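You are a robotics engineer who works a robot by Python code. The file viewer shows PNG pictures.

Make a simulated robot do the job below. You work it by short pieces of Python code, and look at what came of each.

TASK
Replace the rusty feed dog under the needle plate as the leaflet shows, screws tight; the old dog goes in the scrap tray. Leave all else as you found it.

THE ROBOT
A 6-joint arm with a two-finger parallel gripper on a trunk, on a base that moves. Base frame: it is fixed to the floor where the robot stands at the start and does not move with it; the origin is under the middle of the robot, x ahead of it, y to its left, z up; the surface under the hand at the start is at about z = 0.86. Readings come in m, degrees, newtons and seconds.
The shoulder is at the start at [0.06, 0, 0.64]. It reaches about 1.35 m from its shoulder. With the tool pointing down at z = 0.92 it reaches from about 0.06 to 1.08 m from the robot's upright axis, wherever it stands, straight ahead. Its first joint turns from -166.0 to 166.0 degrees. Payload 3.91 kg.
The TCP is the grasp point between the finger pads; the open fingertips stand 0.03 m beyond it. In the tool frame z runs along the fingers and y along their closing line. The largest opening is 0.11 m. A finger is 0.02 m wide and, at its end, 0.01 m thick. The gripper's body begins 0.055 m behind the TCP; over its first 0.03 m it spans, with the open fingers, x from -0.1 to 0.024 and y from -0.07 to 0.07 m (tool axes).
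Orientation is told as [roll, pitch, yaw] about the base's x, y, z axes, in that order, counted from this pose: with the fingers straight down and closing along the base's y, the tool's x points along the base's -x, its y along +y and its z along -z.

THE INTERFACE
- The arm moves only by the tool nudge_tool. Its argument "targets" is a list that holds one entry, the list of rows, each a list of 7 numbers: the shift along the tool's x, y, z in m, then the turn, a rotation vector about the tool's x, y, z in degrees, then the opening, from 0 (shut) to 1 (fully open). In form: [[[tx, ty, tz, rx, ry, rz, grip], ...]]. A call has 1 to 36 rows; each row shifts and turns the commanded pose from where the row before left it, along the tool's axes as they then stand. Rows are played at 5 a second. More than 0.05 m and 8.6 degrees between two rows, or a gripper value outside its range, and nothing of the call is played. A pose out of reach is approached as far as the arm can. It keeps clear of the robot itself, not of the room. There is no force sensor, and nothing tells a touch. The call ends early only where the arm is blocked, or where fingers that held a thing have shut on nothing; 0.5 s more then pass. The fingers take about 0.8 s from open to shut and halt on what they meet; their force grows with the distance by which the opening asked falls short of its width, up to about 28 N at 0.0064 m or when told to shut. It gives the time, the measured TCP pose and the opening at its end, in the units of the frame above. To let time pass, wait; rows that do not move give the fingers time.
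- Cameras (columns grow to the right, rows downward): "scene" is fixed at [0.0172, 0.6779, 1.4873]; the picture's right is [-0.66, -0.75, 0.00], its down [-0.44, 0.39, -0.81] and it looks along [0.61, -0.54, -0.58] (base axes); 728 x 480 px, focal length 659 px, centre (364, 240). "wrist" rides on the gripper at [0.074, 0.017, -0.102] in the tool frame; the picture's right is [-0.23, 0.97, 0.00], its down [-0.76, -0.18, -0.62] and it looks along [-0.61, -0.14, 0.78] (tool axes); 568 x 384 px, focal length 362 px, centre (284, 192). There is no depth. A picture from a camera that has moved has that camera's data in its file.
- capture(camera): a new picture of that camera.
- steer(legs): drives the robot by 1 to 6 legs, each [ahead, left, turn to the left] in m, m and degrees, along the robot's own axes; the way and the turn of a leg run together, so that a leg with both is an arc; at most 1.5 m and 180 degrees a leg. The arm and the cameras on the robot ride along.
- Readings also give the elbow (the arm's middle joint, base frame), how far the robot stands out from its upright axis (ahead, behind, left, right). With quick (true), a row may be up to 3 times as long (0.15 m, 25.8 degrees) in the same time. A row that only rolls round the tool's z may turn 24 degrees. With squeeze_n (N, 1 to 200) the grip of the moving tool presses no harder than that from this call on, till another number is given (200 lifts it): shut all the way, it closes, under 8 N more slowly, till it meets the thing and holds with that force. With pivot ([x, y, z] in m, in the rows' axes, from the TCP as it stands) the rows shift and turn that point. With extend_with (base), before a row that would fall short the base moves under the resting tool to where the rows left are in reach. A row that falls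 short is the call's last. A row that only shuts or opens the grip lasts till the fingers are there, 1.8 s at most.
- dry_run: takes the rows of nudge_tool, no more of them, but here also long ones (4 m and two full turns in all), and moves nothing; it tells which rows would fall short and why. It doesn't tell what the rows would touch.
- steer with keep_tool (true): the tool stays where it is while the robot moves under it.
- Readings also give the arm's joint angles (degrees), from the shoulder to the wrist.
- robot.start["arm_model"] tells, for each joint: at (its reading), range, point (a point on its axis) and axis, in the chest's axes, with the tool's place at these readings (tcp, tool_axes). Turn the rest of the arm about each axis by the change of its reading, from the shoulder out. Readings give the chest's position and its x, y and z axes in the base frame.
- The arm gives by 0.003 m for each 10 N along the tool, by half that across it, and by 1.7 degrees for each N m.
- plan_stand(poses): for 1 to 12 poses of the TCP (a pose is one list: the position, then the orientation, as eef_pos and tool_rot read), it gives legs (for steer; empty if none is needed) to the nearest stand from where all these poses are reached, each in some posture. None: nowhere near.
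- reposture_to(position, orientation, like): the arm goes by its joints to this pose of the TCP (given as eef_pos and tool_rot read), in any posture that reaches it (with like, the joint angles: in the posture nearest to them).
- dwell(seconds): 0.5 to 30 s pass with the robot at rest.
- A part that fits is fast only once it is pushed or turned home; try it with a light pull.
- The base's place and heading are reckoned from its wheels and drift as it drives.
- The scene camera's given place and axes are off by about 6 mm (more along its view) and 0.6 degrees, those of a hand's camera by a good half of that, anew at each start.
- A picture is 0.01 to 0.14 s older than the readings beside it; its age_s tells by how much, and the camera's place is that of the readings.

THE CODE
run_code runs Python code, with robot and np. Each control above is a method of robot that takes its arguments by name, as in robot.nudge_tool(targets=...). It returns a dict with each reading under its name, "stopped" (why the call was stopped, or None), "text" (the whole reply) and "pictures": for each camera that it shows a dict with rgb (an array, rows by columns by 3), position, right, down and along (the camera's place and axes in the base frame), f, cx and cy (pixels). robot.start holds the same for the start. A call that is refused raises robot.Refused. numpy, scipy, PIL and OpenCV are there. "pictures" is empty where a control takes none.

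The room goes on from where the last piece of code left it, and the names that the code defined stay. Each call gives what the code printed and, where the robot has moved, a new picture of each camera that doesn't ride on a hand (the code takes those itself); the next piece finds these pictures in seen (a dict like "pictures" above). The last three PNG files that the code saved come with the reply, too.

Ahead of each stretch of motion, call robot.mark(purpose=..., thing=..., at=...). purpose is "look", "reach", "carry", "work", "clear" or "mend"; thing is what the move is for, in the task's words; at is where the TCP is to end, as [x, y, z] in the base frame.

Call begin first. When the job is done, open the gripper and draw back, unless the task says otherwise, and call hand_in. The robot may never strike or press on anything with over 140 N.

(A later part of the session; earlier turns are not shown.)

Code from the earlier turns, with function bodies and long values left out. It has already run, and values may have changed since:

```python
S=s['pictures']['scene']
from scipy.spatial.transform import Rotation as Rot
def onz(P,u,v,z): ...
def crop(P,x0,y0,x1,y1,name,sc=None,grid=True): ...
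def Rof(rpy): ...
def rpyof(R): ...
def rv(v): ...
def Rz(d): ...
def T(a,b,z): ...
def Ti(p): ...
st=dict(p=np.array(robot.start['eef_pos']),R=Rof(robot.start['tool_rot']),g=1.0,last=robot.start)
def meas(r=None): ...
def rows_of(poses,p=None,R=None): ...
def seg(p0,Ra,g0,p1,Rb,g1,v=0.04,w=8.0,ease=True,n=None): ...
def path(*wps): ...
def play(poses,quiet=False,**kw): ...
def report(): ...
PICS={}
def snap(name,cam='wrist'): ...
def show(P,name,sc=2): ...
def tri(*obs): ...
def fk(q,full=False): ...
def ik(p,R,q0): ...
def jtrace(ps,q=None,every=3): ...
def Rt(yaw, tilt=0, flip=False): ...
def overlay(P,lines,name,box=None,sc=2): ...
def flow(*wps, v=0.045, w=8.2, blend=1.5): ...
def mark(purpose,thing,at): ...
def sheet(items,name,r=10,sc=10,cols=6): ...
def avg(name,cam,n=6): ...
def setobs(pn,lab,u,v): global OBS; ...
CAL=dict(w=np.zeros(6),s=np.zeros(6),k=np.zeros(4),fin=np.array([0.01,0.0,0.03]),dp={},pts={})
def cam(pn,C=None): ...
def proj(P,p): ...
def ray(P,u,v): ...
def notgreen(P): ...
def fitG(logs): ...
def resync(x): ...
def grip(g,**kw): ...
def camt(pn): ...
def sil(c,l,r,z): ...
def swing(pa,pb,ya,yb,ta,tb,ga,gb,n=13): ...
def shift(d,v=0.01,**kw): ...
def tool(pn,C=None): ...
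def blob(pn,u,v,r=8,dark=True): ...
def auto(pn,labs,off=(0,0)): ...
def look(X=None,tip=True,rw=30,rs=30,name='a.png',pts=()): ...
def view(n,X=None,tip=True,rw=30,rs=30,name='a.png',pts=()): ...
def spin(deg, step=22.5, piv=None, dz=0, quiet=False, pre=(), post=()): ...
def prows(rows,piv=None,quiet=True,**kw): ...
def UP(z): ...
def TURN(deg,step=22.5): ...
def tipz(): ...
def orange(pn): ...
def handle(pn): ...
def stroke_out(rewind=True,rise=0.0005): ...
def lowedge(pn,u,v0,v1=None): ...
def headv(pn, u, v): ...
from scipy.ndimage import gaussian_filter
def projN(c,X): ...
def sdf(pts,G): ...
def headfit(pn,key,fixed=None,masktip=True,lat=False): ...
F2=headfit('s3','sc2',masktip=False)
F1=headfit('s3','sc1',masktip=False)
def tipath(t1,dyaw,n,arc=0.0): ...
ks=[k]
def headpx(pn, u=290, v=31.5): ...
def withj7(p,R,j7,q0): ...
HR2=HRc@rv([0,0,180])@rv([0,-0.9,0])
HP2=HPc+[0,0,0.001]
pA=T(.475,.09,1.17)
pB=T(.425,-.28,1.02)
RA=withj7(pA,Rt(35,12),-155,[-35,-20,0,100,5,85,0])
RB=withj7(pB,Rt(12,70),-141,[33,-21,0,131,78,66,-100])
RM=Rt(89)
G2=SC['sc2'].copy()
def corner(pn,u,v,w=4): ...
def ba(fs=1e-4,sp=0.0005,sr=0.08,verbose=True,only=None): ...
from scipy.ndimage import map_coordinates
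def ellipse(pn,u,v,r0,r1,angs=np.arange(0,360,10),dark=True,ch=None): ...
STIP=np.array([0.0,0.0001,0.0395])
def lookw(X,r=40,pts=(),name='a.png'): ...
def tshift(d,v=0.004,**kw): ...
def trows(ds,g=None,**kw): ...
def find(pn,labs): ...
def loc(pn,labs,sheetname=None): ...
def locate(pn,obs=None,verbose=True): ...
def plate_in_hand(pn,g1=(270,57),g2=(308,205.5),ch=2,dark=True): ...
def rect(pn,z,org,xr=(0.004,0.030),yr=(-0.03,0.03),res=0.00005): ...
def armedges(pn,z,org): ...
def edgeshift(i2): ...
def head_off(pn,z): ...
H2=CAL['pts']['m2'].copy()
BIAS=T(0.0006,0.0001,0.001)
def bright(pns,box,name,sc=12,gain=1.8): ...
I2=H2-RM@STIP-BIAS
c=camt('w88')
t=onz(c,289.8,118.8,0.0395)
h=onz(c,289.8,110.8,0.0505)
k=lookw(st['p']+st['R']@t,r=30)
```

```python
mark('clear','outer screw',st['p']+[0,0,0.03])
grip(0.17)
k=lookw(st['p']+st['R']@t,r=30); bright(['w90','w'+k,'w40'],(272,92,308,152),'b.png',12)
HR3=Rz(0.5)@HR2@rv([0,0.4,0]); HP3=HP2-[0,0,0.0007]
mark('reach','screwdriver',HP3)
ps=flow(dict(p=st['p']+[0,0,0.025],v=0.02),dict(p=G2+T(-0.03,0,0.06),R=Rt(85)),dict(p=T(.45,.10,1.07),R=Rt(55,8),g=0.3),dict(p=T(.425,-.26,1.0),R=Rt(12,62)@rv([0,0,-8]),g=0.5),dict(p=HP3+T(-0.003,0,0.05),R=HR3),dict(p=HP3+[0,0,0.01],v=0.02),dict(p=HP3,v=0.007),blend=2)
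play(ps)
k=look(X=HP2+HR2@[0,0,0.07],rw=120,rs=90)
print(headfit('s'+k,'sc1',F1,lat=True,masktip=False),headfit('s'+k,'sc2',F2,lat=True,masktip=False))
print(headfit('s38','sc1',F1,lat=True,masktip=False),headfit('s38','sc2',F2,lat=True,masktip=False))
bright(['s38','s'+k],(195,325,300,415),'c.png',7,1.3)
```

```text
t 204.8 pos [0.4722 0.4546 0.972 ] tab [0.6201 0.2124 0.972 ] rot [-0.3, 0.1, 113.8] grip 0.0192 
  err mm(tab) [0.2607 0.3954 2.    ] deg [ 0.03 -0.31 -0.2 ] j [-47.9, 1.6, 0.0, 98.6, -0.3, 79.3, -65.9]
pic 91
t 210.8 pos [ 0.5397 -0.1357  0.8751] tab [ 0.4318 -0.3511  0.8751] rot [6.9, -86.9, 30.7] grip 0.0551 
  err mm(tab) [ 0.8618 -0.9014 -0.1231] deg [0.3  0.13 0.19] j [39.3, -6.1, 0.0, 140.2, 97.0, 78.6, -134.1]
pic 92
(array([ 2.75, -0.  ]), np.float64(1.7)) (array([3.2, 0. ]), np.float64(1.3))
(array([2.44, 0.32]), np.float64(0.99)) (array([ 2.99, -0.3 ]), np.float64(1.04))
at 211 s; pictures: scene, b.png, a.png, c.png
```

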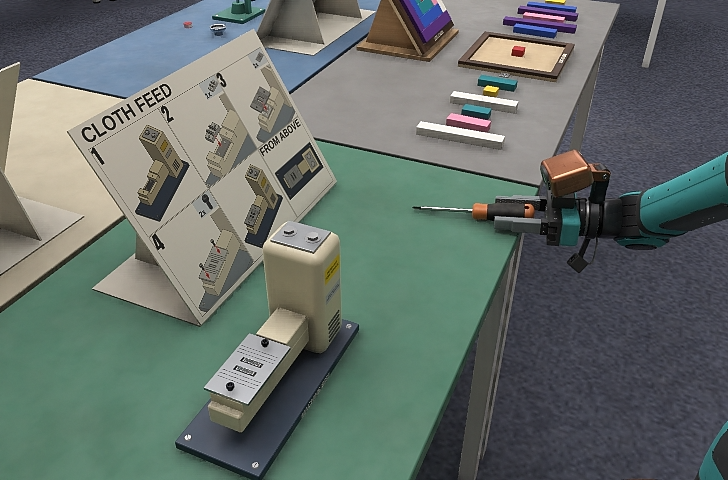

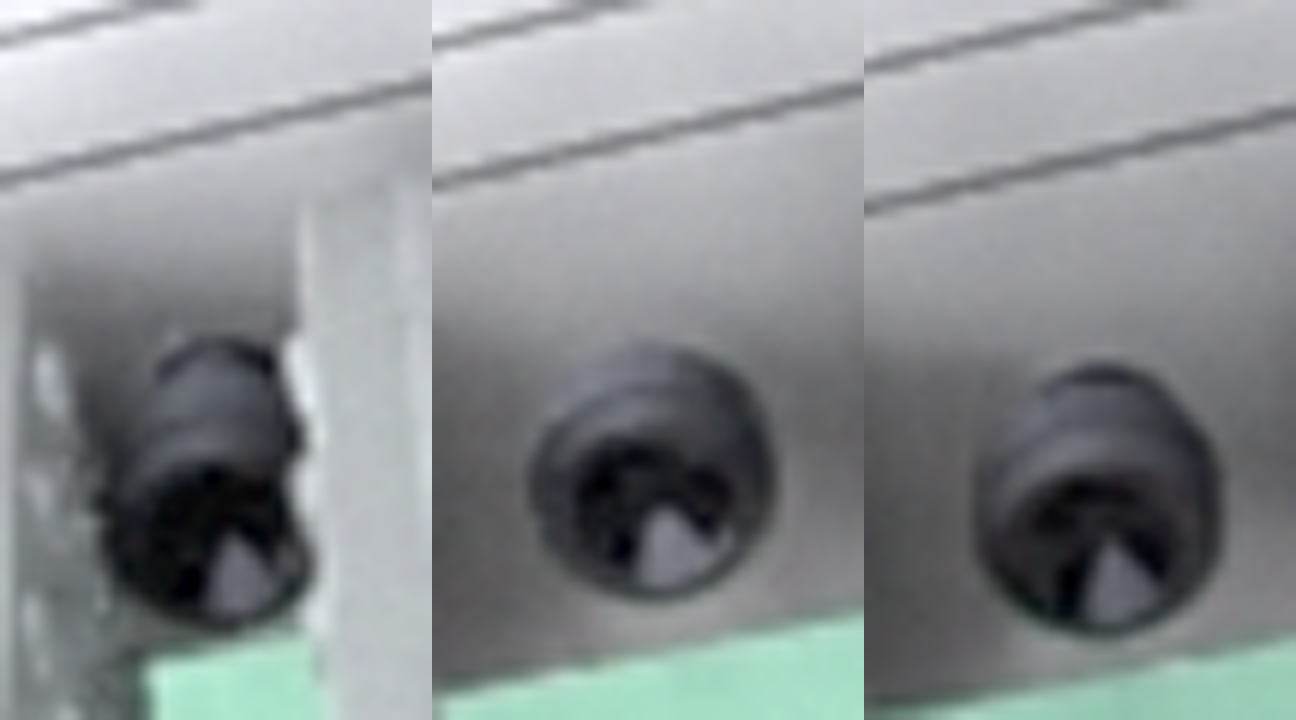

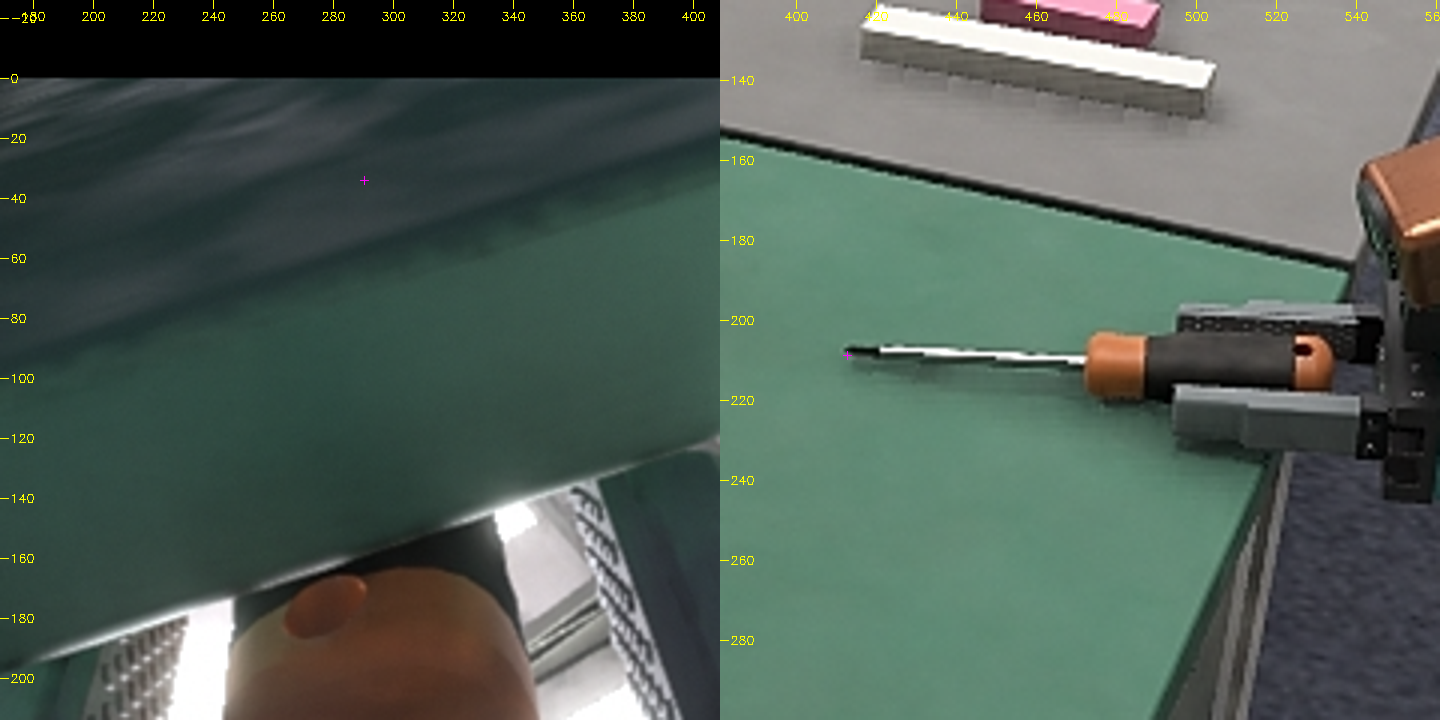

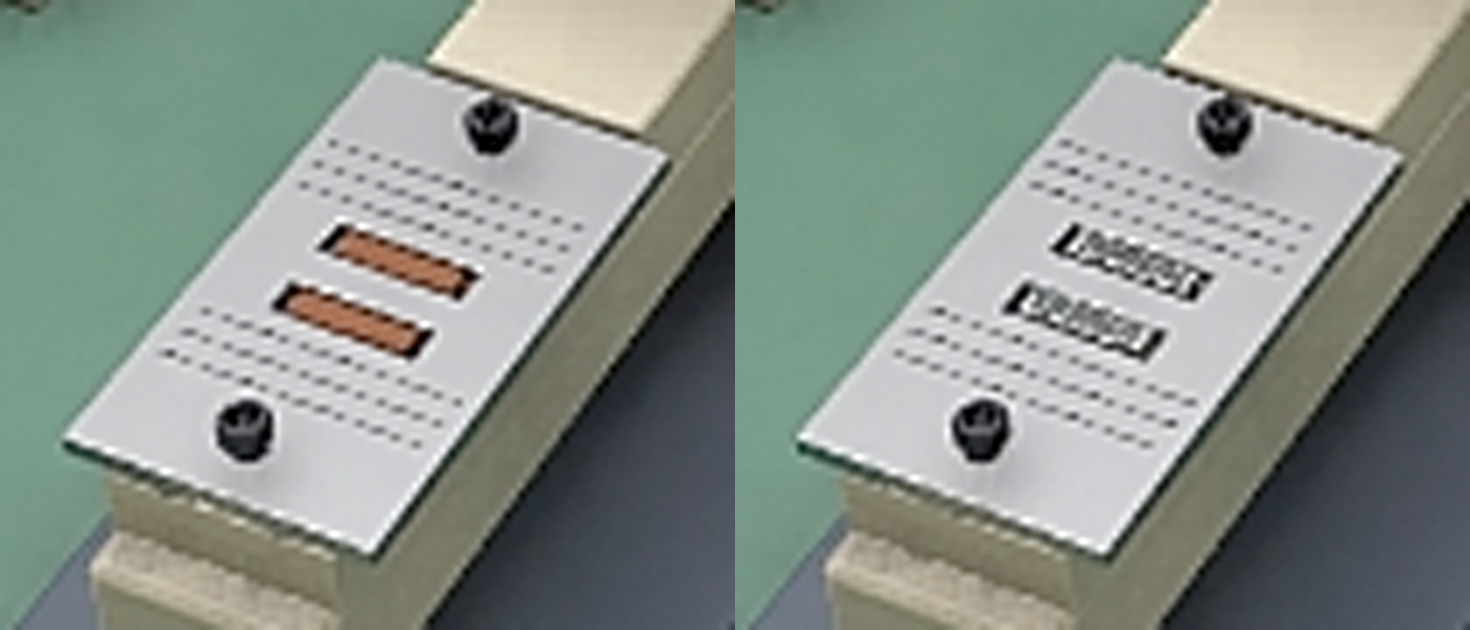

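```python
grip(0,squeeze_n=200); k0=look(X=HP2+HR2@[0,0,0.07],rw=120,rs=90,name='b.png')
TIP=np.array([0.001,0.0015,0.1693])
SC={k:CAL['pts'][k].copy() for k in('sc1','sc2')}
Rg=Rt(183); pg=SC['sc1']+[0,0,0.019]-Rg@TIP-BIAS*[1,1,0]
mark('carry','screwdriver to the inner screw',pg)
ps=flow(dict(p=HP3+[0,0,0.04],v=0.025),dict(p=pB,R=RB),dict(p=pA,R=RA),dict(p=pg+T(-.03,0.003,.015),R=Rg),dict(p=pg,v=0.02),blend=2)
print(min(Ti(p+R@TIP)[0] if False else 0.582-Ti(p+R@TIP)[0] for p,R,g in ps if -0.0<Ti(p+R@TIP)[1]<0.09))
play(ps)
n=look(pts=[SC['sc1']+[0,0,0.003]],rw=20,rs=20); print(handle('w10'),handle('w'+n))
```

```text
t 211.7 pos [ 0.5395 -0.1339  0.8767] tab [ 0.4324 -0.3494  0.8767] rot [2.5, -86.9, 35.2] grip 0.0332 
  err mm(tab) [1.4412 0.8145 1.4769] deg [ 0.1 -0.   0.3] j [39.3, -6.2, 0.0, 140.1, 97.0, 78.5, -134.2]
pic 93
0.047135436273450515
t 218.6 pos [0.5016 0.3892 1.1304] tab [0.6191 0.1407 1.1304] rot [-0.4, 0.2, -151.9] grip 0.0332 
  err mm(tab) [ 1.263  -0.0394  1.4769] deg [0.45 0.01 0.1 ] j [-41.4, -0.2, 0.0, 84.0, 0.3, 95.7, -166.6]
pic 94
[ 291.63   86.9   940.65  291.    196.19 5802.01] [ 289.86   88.81  973.65  293.5   197.81 5659.12]
at 219 s; pictures: scene, b.png, a.png
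```

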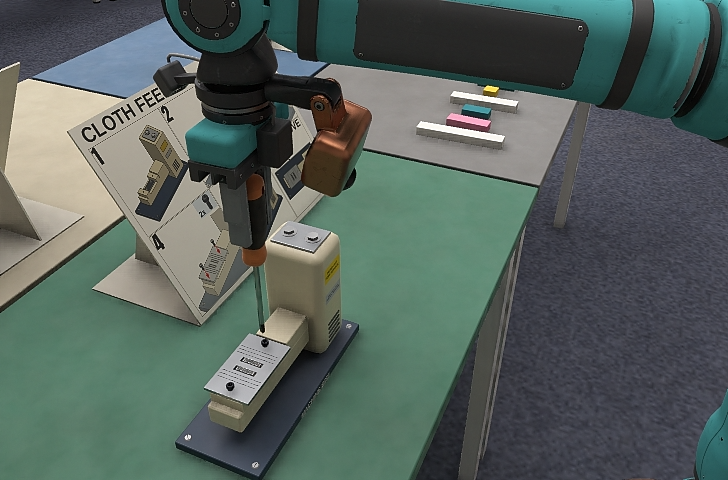

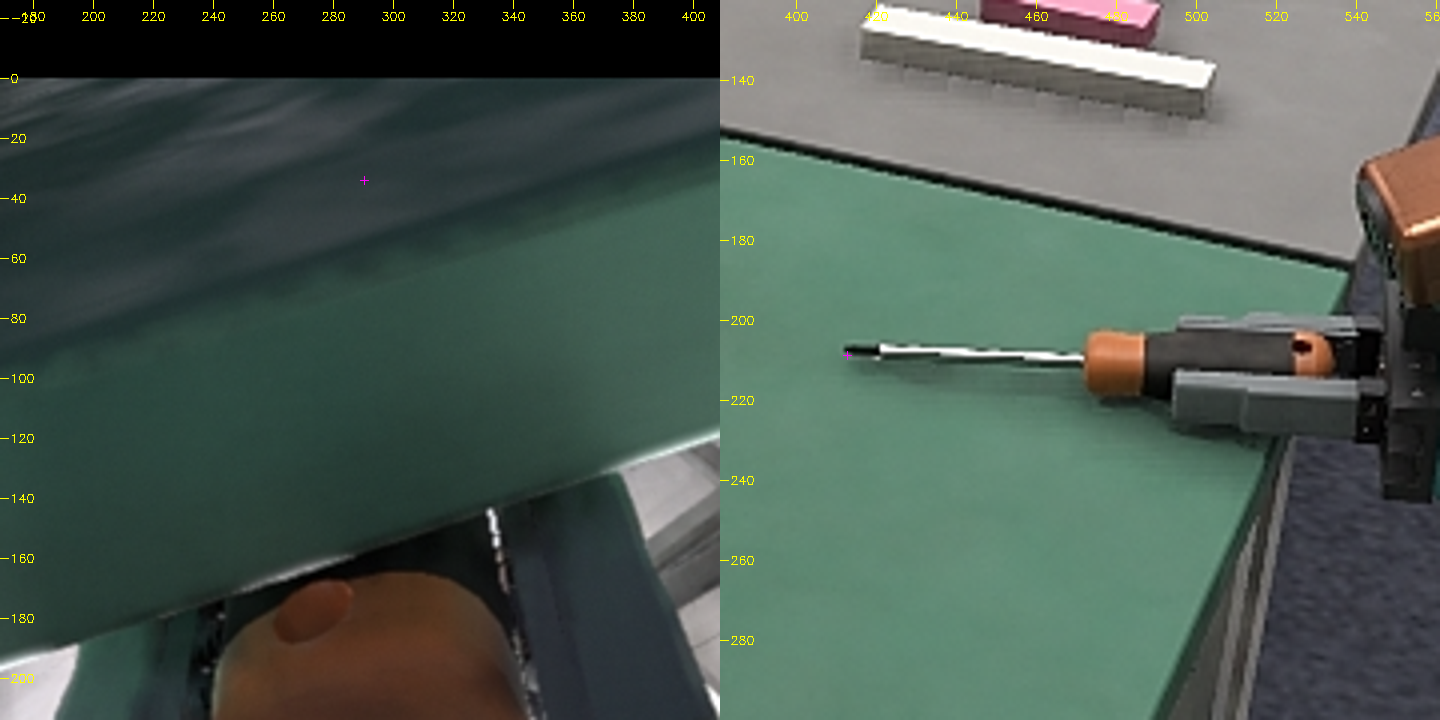

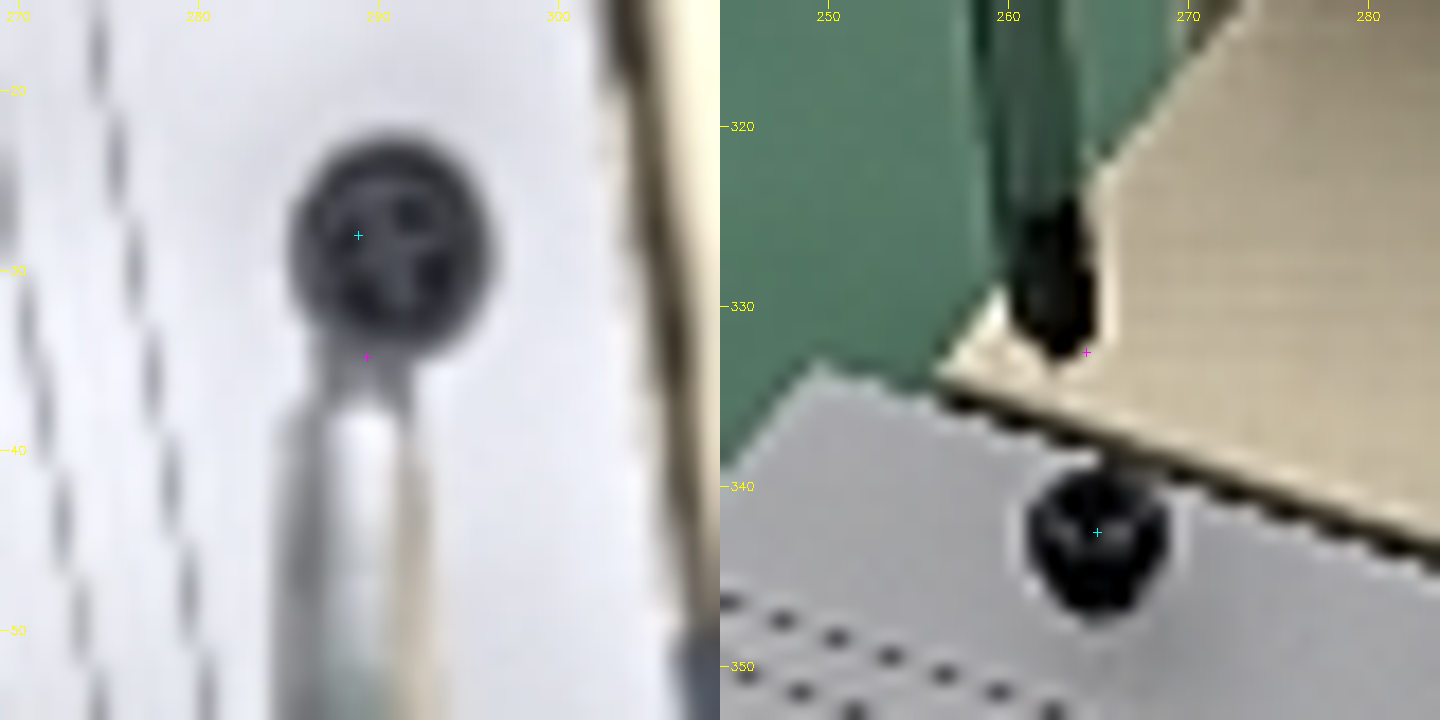

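```python
c=camt('w'+n); TIP=onz(c,288.9,35.5,0.1693); SEAT=np.array([288.5,34.85]); print(TIP)
def aim(n,gap):
    # tool shift that brings the tip over the head, which lies gap below its seated place
    c=camt('w'+n); g=proj(c,onz(c,*SEAT,0.170)+[0,0,gap]); e=headpx('w'+n,*g); d=onz(c,*e[:2],0.170+gap)-onz(c,*SEAT,0.170); print('head',e,'shift mm',(d*1000).round(2)); return d*[1,1,0]
d=aim(n,0.0155)
mark('work','inner screw',st['p']-[0,0,0.02])
tshift(d*0.85+[0,0,0.0115],v=0.006)
n=look(rw=20,rs=20); d=aim(n,0.004); print(tipz())
```

```text
[0.0006 0.001  0.1693]
head [290.74  28.31   5.52] shift mm [ 0.11  1.95 15.5 ]
t 219.6 pos [0.5015 0.3884 1.1194] tab [0.6187 0.1401 1.1194] rot [-0.4, 0.2, -151.9] grip 0.0332 
  err mm(tab) [0.6524 0.9303 1.9769] deg [0.45 0.01 0.1 ] j [-41.2, -0.4, 0.0, 85.5, 0.3, 94.5, -166.7]
pic 95
head [288.85  32.44   5.71] shift mm [0.53 0.43 4.  ]
0.9481230506362115
at 220 s; pictures: scene, a.png
```

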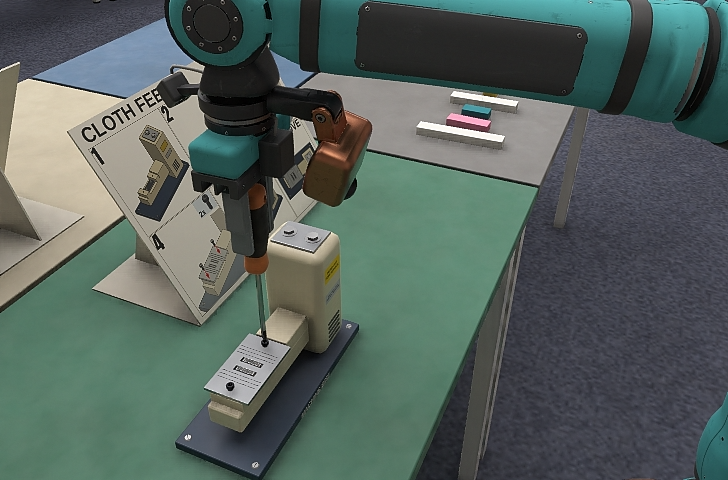

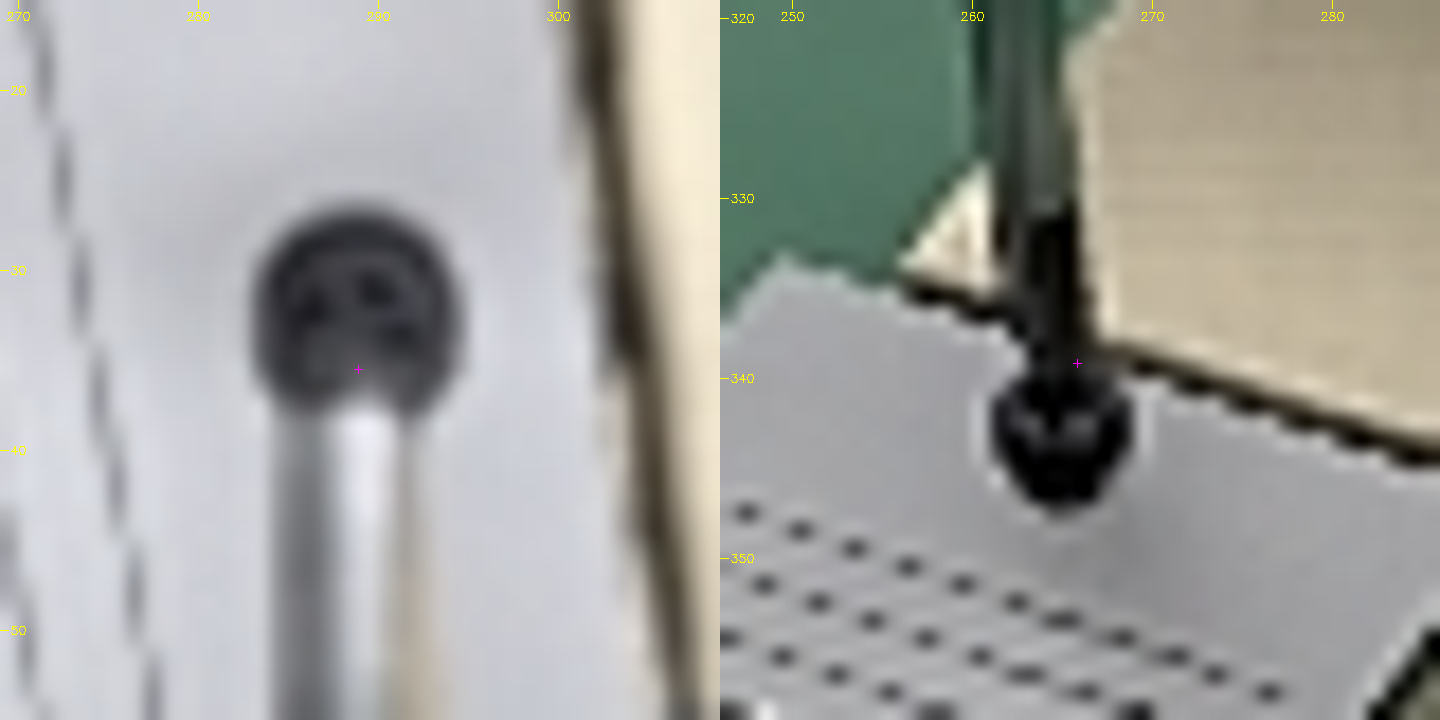

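```python
SC0={k:np.array(v) for k,v in SC.items()}
F2=headfit('s3','sc2',masktip=False);F1=headfit('s3','sc1',masktip=False); FF=dict(sc1=F1,sc2=F2)
def state(key):
    k=look(rw=20,rs=20); p,R=meas()
    print('  ',key,'head px',headpx('w'+k,*SEAT),'h',headfit('s'+k,key,FF[key],lat=True)[0],'tipz %.4f'%tipz(),'dz %.1f'%((p-st['p'])[2]*1000),'yaw lag %.2f'%np.degrees(Rot.from_matrix(R@st['R'].T).as_rotvec())[2],'grip',st['last']['grip_width'],'j7',st['last']['joint angles'][6]); return k
ks=[]
prows([[0.0003,0.0003,0.0068,0,0,0]]); ks.append(state('sc1'))
prows(TURN(-285,22)); ks.append(state('sc1'))
prows(UP(0.007)+TURN(285,24)+UP(-0.0076)+TURN(-285,22)); ks.append(state('sc1'))
def both(ks,key,name='c.png'):
    uv=dict(sc1=(265,342),sc2=(230.5,385))[key]; sheet([('s'+k,'',*uv) for k in ks]+[('w'+k,'',288.5,35) for k in ks],name,r=11,sc=11,cols=len(ks))
both(['95']+ks,'sc1')
```

```text
Traceback (most recent call last):
  File "code87", line 3, in <module>
    F2=headfit('s3','sc2',masktip=False);F1=headfit('s3','sc1',masktip=False); FF=dict(sc1=F1,sc2=F2)
  File "code34", line 11, in headfit
    c=cam('s3'); B=SC[key].copy(); B[2]=ZP; u,v=proj(c,SC[key]); u0,v0=int(u)-7,int(v)-9
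  File "code9", line 16, in cam
    o=SC0+C['s'][:3]; M=SR0@rv(C['s'][3:]); k=C['k'][1]; f=P['f']*(1+C['k'][3])
      ~~~^~~~~~~~~~~
TypeError: unsupported operand type(s) for +: 'dict' and 'float'
at 220 s; pictures: none, as the robot has not moved
```

```python
SC0=S['position'].copy()
F2=headfit('s3','sc2',masktip=False);F1=headfit('s3','sc1',masktip=False); FF=dict(sc1=F1,sc2=F2); print(F1,F2)
def state(key):
    k=look(rw=20,rs=20); p,R=meas()
    print('  ',key,'head px',headpx('w'+k,*SEAT),'h',headfit('s'+k,key,FF[key],lat=True)[0],'tipz %.4f'%tipz(),'dz %.1f'%((p-st['p'])[2]*1000),'yaw lag %.2f'%np.degrees(Rot.from_matrix(R@st['R'].T).as_rotvec())[2],'grip',st['last']['grip_width'],'j7',st['last']['joint angles'][6]); return k
def both(ks,key,name='c.png'):
    uv=dict(sc1=(265,342),sc2=(230.5,385))[key]; sheet([('s'+k,'',*uv) for k in ks]+[('w'+k,'',288.5,35) for k in ks],name,r=11,sc=11,cols=len(ks))
ks=[]
prows([[0.0003,0.0003,0.0068,0,0,0]]); ks.append(state('sc1'))
prows(TURN(-285,22)); ks.append(state('sc1'))
prows(UP(0.007)+TURN(285,24)+UP(-0.0076)+TURN(-285,22)); ks.append(state('sc1'))
both(['95']+ks,'sc1')
```

```text
[ 0.0043  0.0028  0.0001 -0.0002] [ 0.0043  0.0023 -0.0002 -0.0002]
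pic 96
   sc1 head px [288.07  35.     5.85] h [ 3.15 -0.05] tipz 0.9413 dz 2.8 yaw lag 0.00 grip 0.0332 j7 -166.9
pic 97
   sc1 head px [288.1   34.93   5.84] h [ 2.36 -0.03] tipz 0.9413 dz 1.6 yaw lag -0.20 grip 0.0332 j7 118.1
pic 98
   sc1 head px [288.08  34.65   5.76] h [ 1.46 -0.03] tipz 0.9407 dz 2.0 yaw lag -0.20 grip 0.0332 j7 118.2
at 229 s; pictures: scene, a.png, c.png
```

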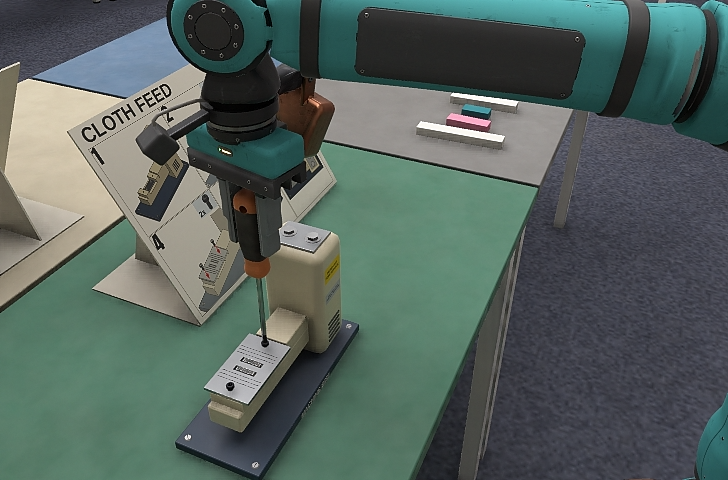

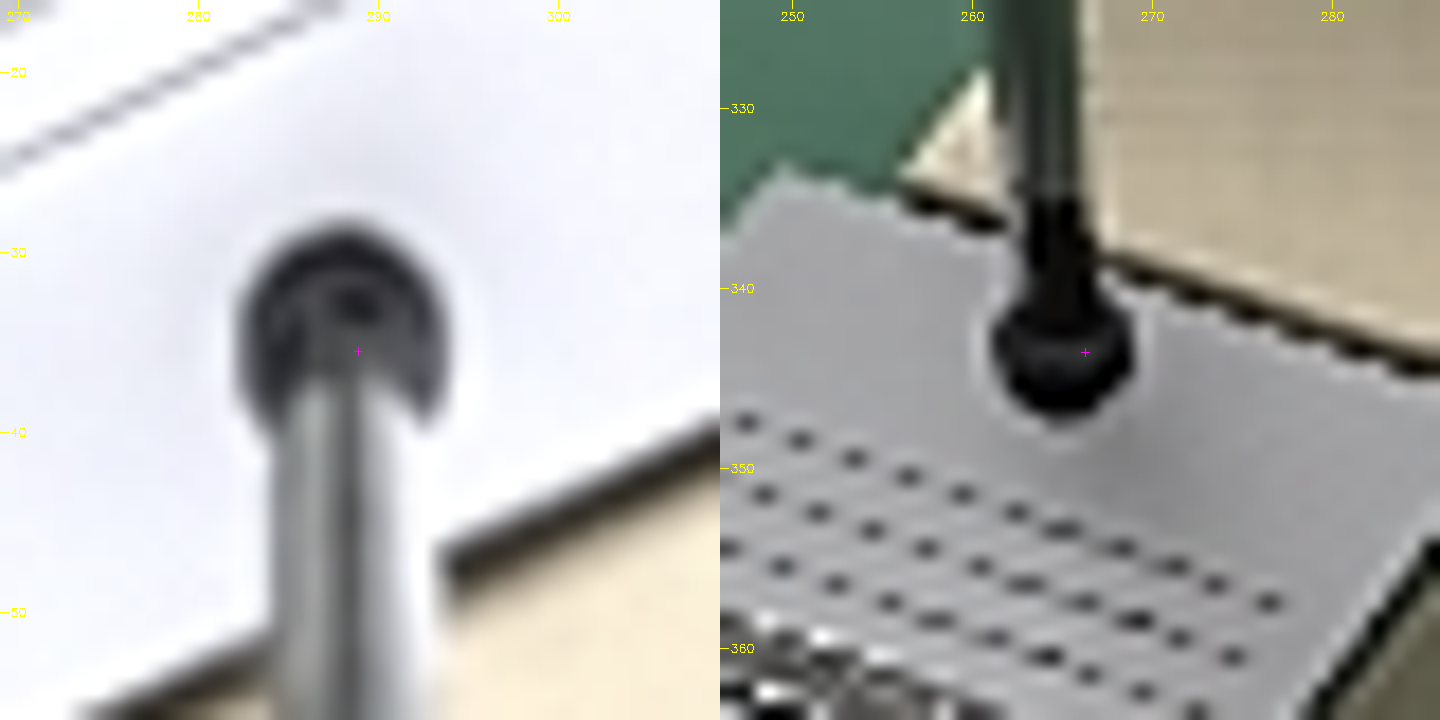

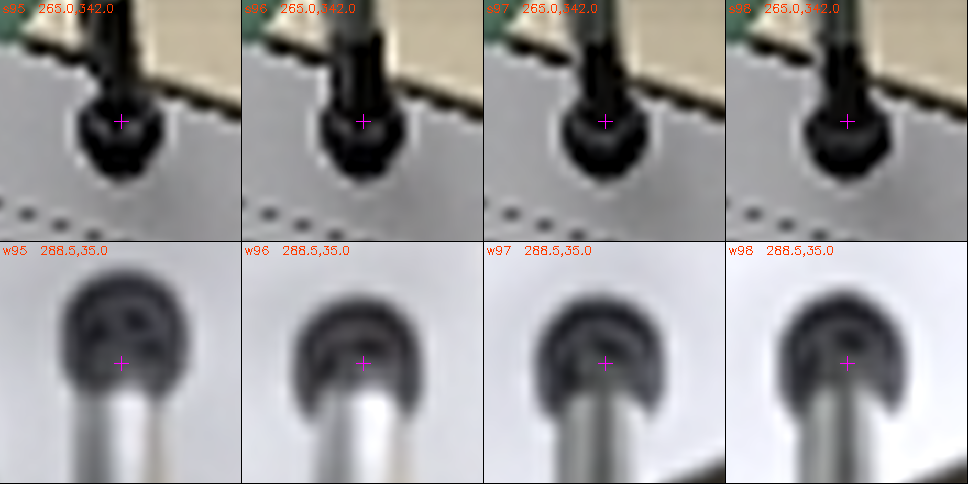

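```python
SEAT=np.array([288.1,34.9]); TIP=np.array([0.0006,0.0007,0.1693])
prows(UP(0.007)+TURN(285,24)+UP(-0.0081)+TURN(-285,22)); ks.append(state('sc1'))
prows(UP(0.007)+TURN(285,24)+UP(-0.0078)+TURN(-150,22)); ks.append(state('sc1'))
both(ks+['24'],'sc1')
```

```text
pic 99
   sc1 head px [287.96  34.37   5.79] h [ 1.1  -0.04] tipz 0.9396 dz 1.2 yaw lag -0.20 grip 0.0332 j7 118.5
pic 100
   sc1 head px [287.75  34.54   5.83] h [1.   0.02] tipz 0.9388 dz 1.9 yaw lag -0.20 grip 0.0332 j7 -16.7
at 240 s; pictures: scene, a.png, c.png
```

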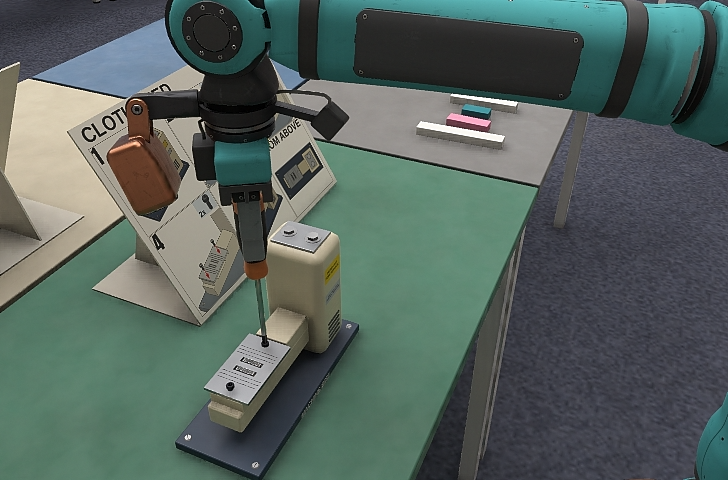

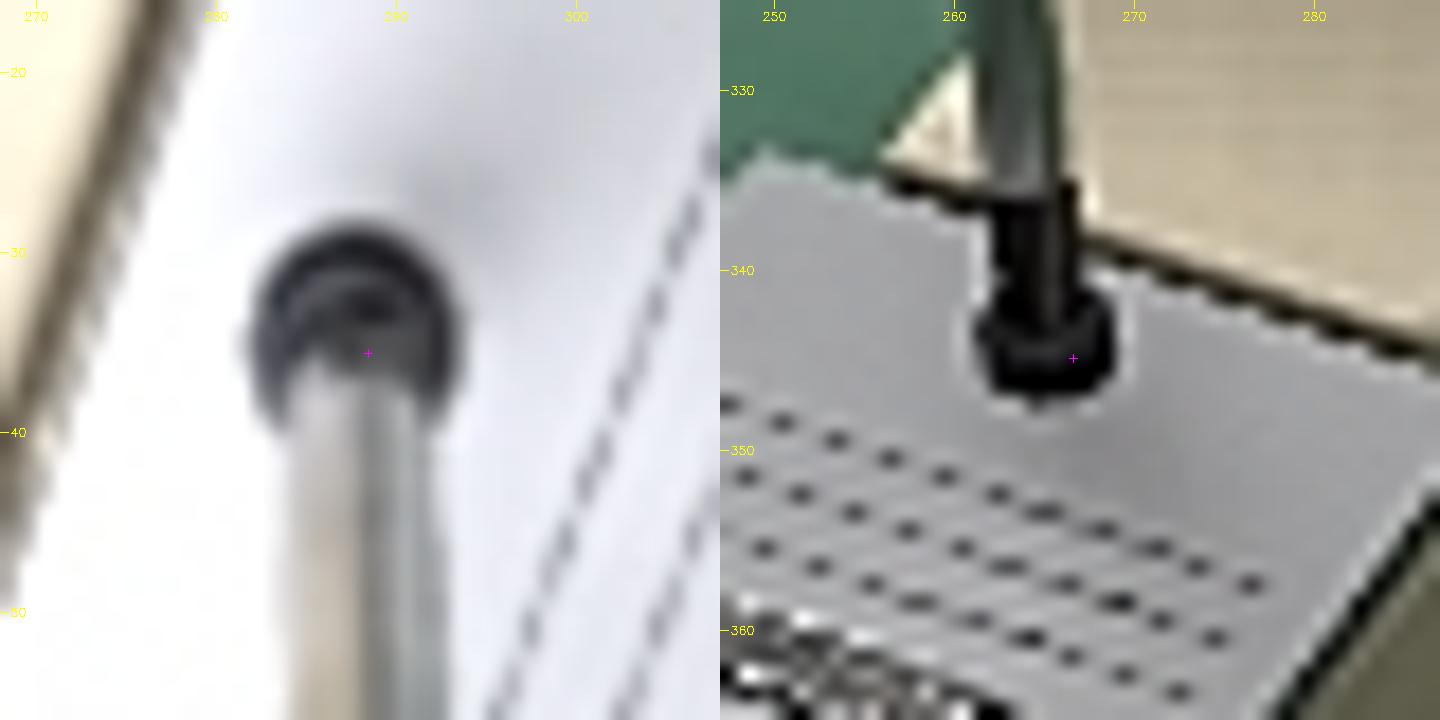

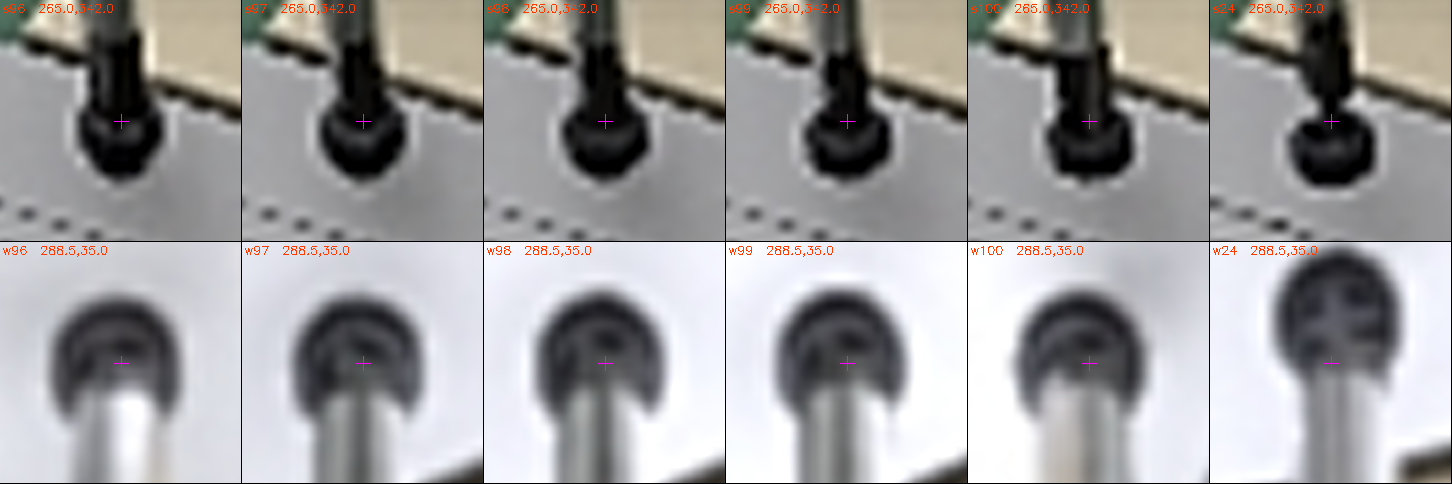

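```python
ks=[]
prows(TURN(-135,22.5)); ks.append(state('sc1'))
prows(UP(0.007)+TURN(285,24)+UP(-0.0078)+TURN(-195,22)); ks.append(state('sc1'))
print(handle('w99'),handle('w'+ks[-1]))
both(ks+['24'],'sc1')
```

```text
pic 101
   sc1 head px [287.8   34.32   5.78] h [0.64 0.01] tipz 0.9388 dz 1.7 yaw lag -0.50 grip 0.0332 j7 118.7
pic 102
   sc1 head px [287.92  34.86   5.75] h [0.33 0.  ] tipz 0.9380 dz 2.5 yaw lag 0.00 grip 0.0332 j7 28.2
[ 290.9    88.6   971.16  292.59  197.96 5459.91] [ 288.06   88.42  887.87  292.87  198.05 5488.18]
at 247 s; pictures: scene, a.png, c.png
```

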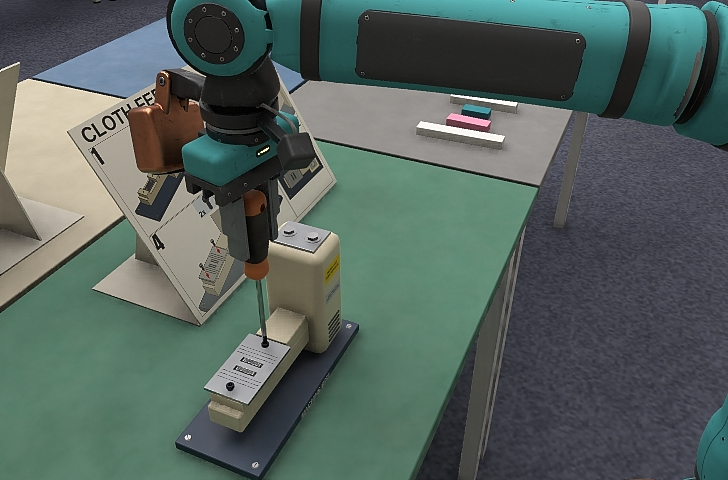

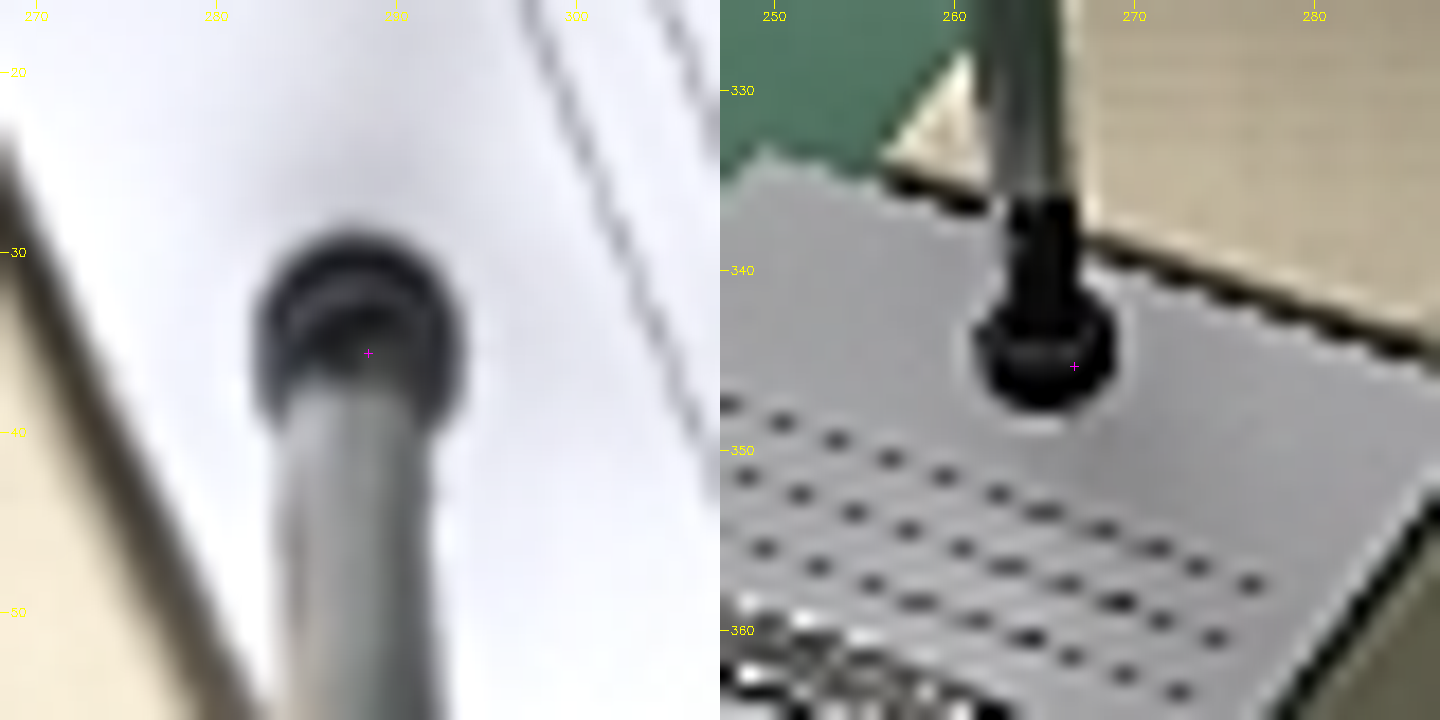

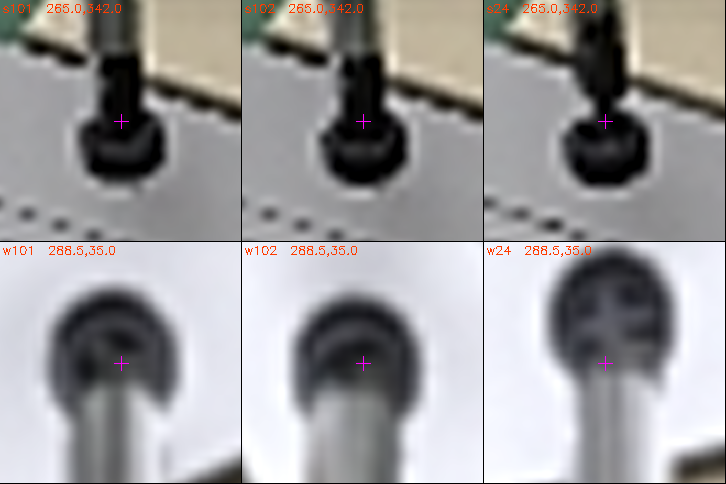

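```python
def twist(pn):
    g=PICS[pn]['rgb'][...,0].astype(float); a=np.log(gaussian_filter(g,0.8)+10); gy,gx=np.gradient(a); m=np.hypot(gx,gy)
    ts=np.radians(np.arange(-40,200,8))
    best=max(((map_coordinates(m,[v+9.2*np.sin(ts)*np.cos(-.55)+14.3*np.cos(ts)*np.sin(-.55)-.5,u+14.3*np.cos(ts)*np.cos(-.55)-9.2*np.sin(ts)*np.sin(-.55)-.5],order=1).mean(),u,v) for u in np.arange(255,295,0.25) for v in np.arange(168,184,0.5)))
    return np.round(best[1:],2)
print([twist('w%d'%k) for k in (94,96,97,99,101,102)])
ks=[]
for i in range(3):
    prows((UP(-0.0007) if i==0 else [])+TURN(-45,15)); ks.append(state('sc1')); tw=twist('w'+ks[-1]); print(tw)
    p,R=meas()
    if abs(tw[0]-twist('w102')[0])>2 or np.degrees(Rot.from_matrix(R@st['R'].T).as_rotvec())[2]>0.7: break
both(ks+['24'],'sc1'); bright(['w102']+['w'+k for k in ks],(225,20,365,250),'b.png',3,1.3)
```

```text
[array([255., 170.]), array([255., 170.]), array([272.5, 177. ]), array([272.5, 177.5]), array([272.75, 177.5 ]), array([273., 177.])]
pic 103
   sc1 head px [287.97  34.95   5.76] h [0.33 0.02] tipz 0.9373 dz 2.9 yaw lag -0.00 grip 0.0332 j7 73.1
[273. 177.]
pic 104
   sc1 head px [287.77  34.57   5.77] h [-0.01 -0.02] tipz 0.9373 dz 3.0 yaw lag -0.00 grip 0.0332 j7 118.2
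[272.75 177.  ]
pic 105
   sc1 head px [287.68  34.53   5.83] h [0.26 0.03] tipz 0.9373 dz 2.9 yaw lag -0.40 grip 0.0332 j7 163.6
[255.25 170.  ]
at 250 s; pictures: scene, a.png, c.png, b.png
```

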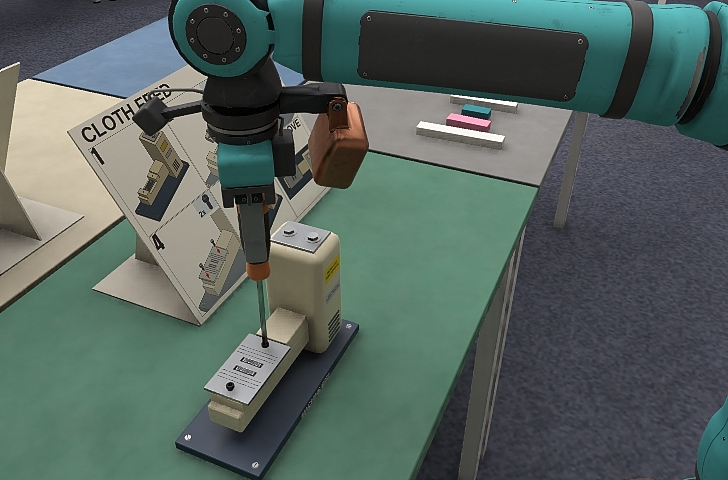

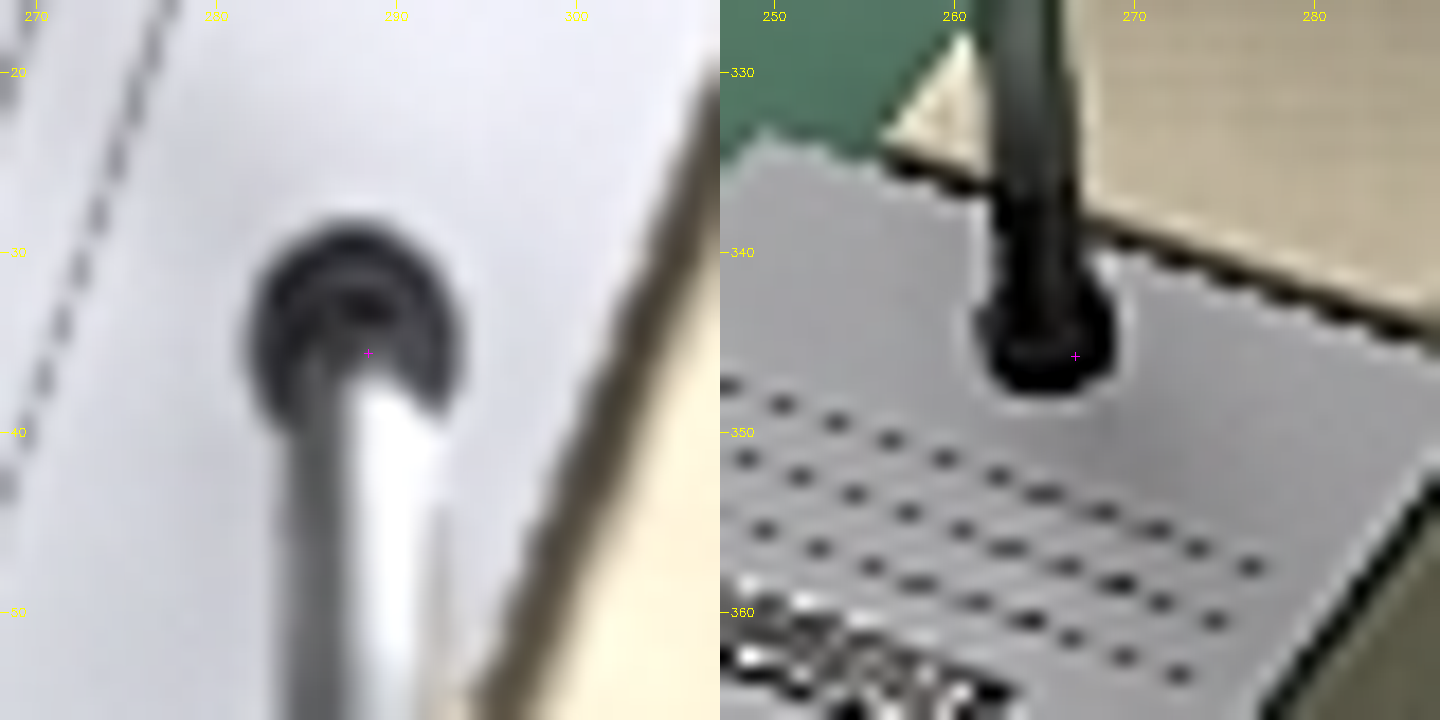

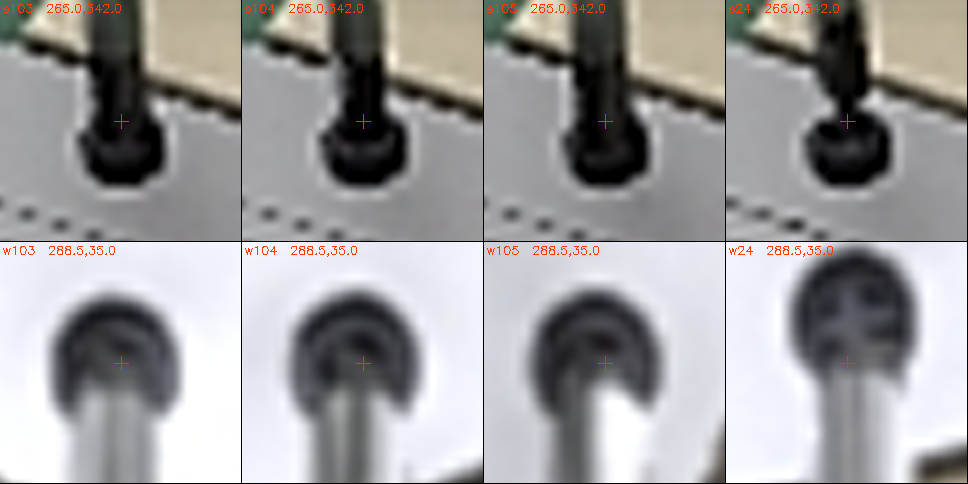

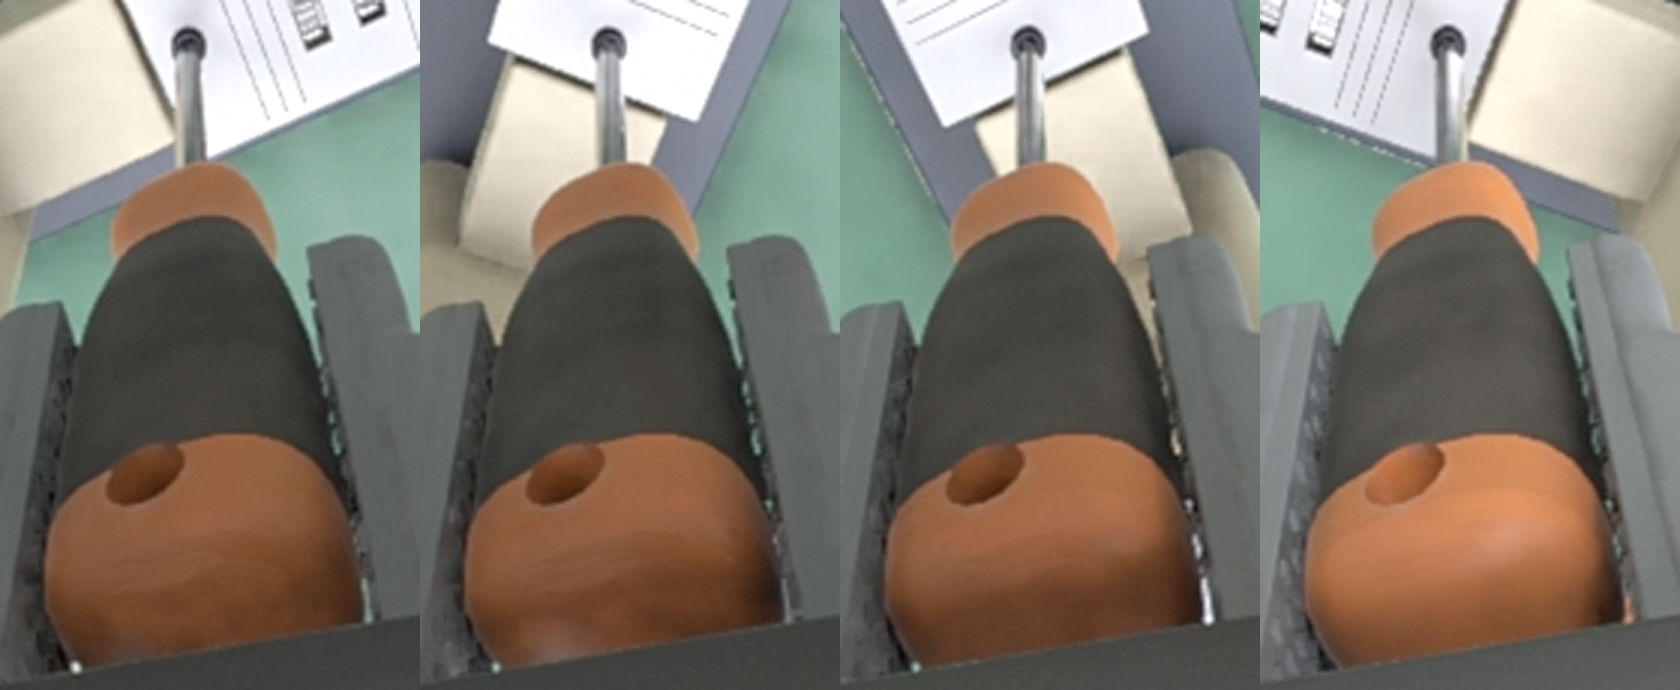

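```python
def lag():
    p,R=meas(); return np.degrees(Rot.from_matrix(R@st['R'].T).as_rotvec())[2]
ks=[]
for i in range(4):
    prows((UP(0.008)+TURN(195,24)+UP(-0.0082)+TURN(-15,15) if i==0 else [])+TURN(-30,10)); ks.append(state('sc1')); print(twist('w'+ks[-1]))
    if lag()>0.45 or st['last']['grip_width']>0.0338: break
both(ks+['24'],'sc1'); bright(['w'+k for k in ks],(225,20,365,250),'b.png',3,1.3)
```

```text
pic 106
   sc1 head px [288.28  35.1    5.78] h [-0.01 -0.06] tipz 0.9371 dz 2.6 yaw lag -0.10 grip 0.0332 j7 13.0
[272.75 177.  ]
pic 107
   sc1 head px [288.02  35.15   5.75] h [-0.13 -0.03] tipz 0.9371 dz 3.2 yaw lag -0.10 grip 0.0332 j7 43.1
[272.75 177.  ]
pic 108
   sc1 head px [288.02  35.15   5.7 ] h [ 0.24 -0.03] tipz 0.9371 dz 3.4 yaw lag 0.80 grip 0.0332 j7 72.3
[272.75 177.  ]
at 256 s; pictures: scene, a.png, c.png, b.png
```

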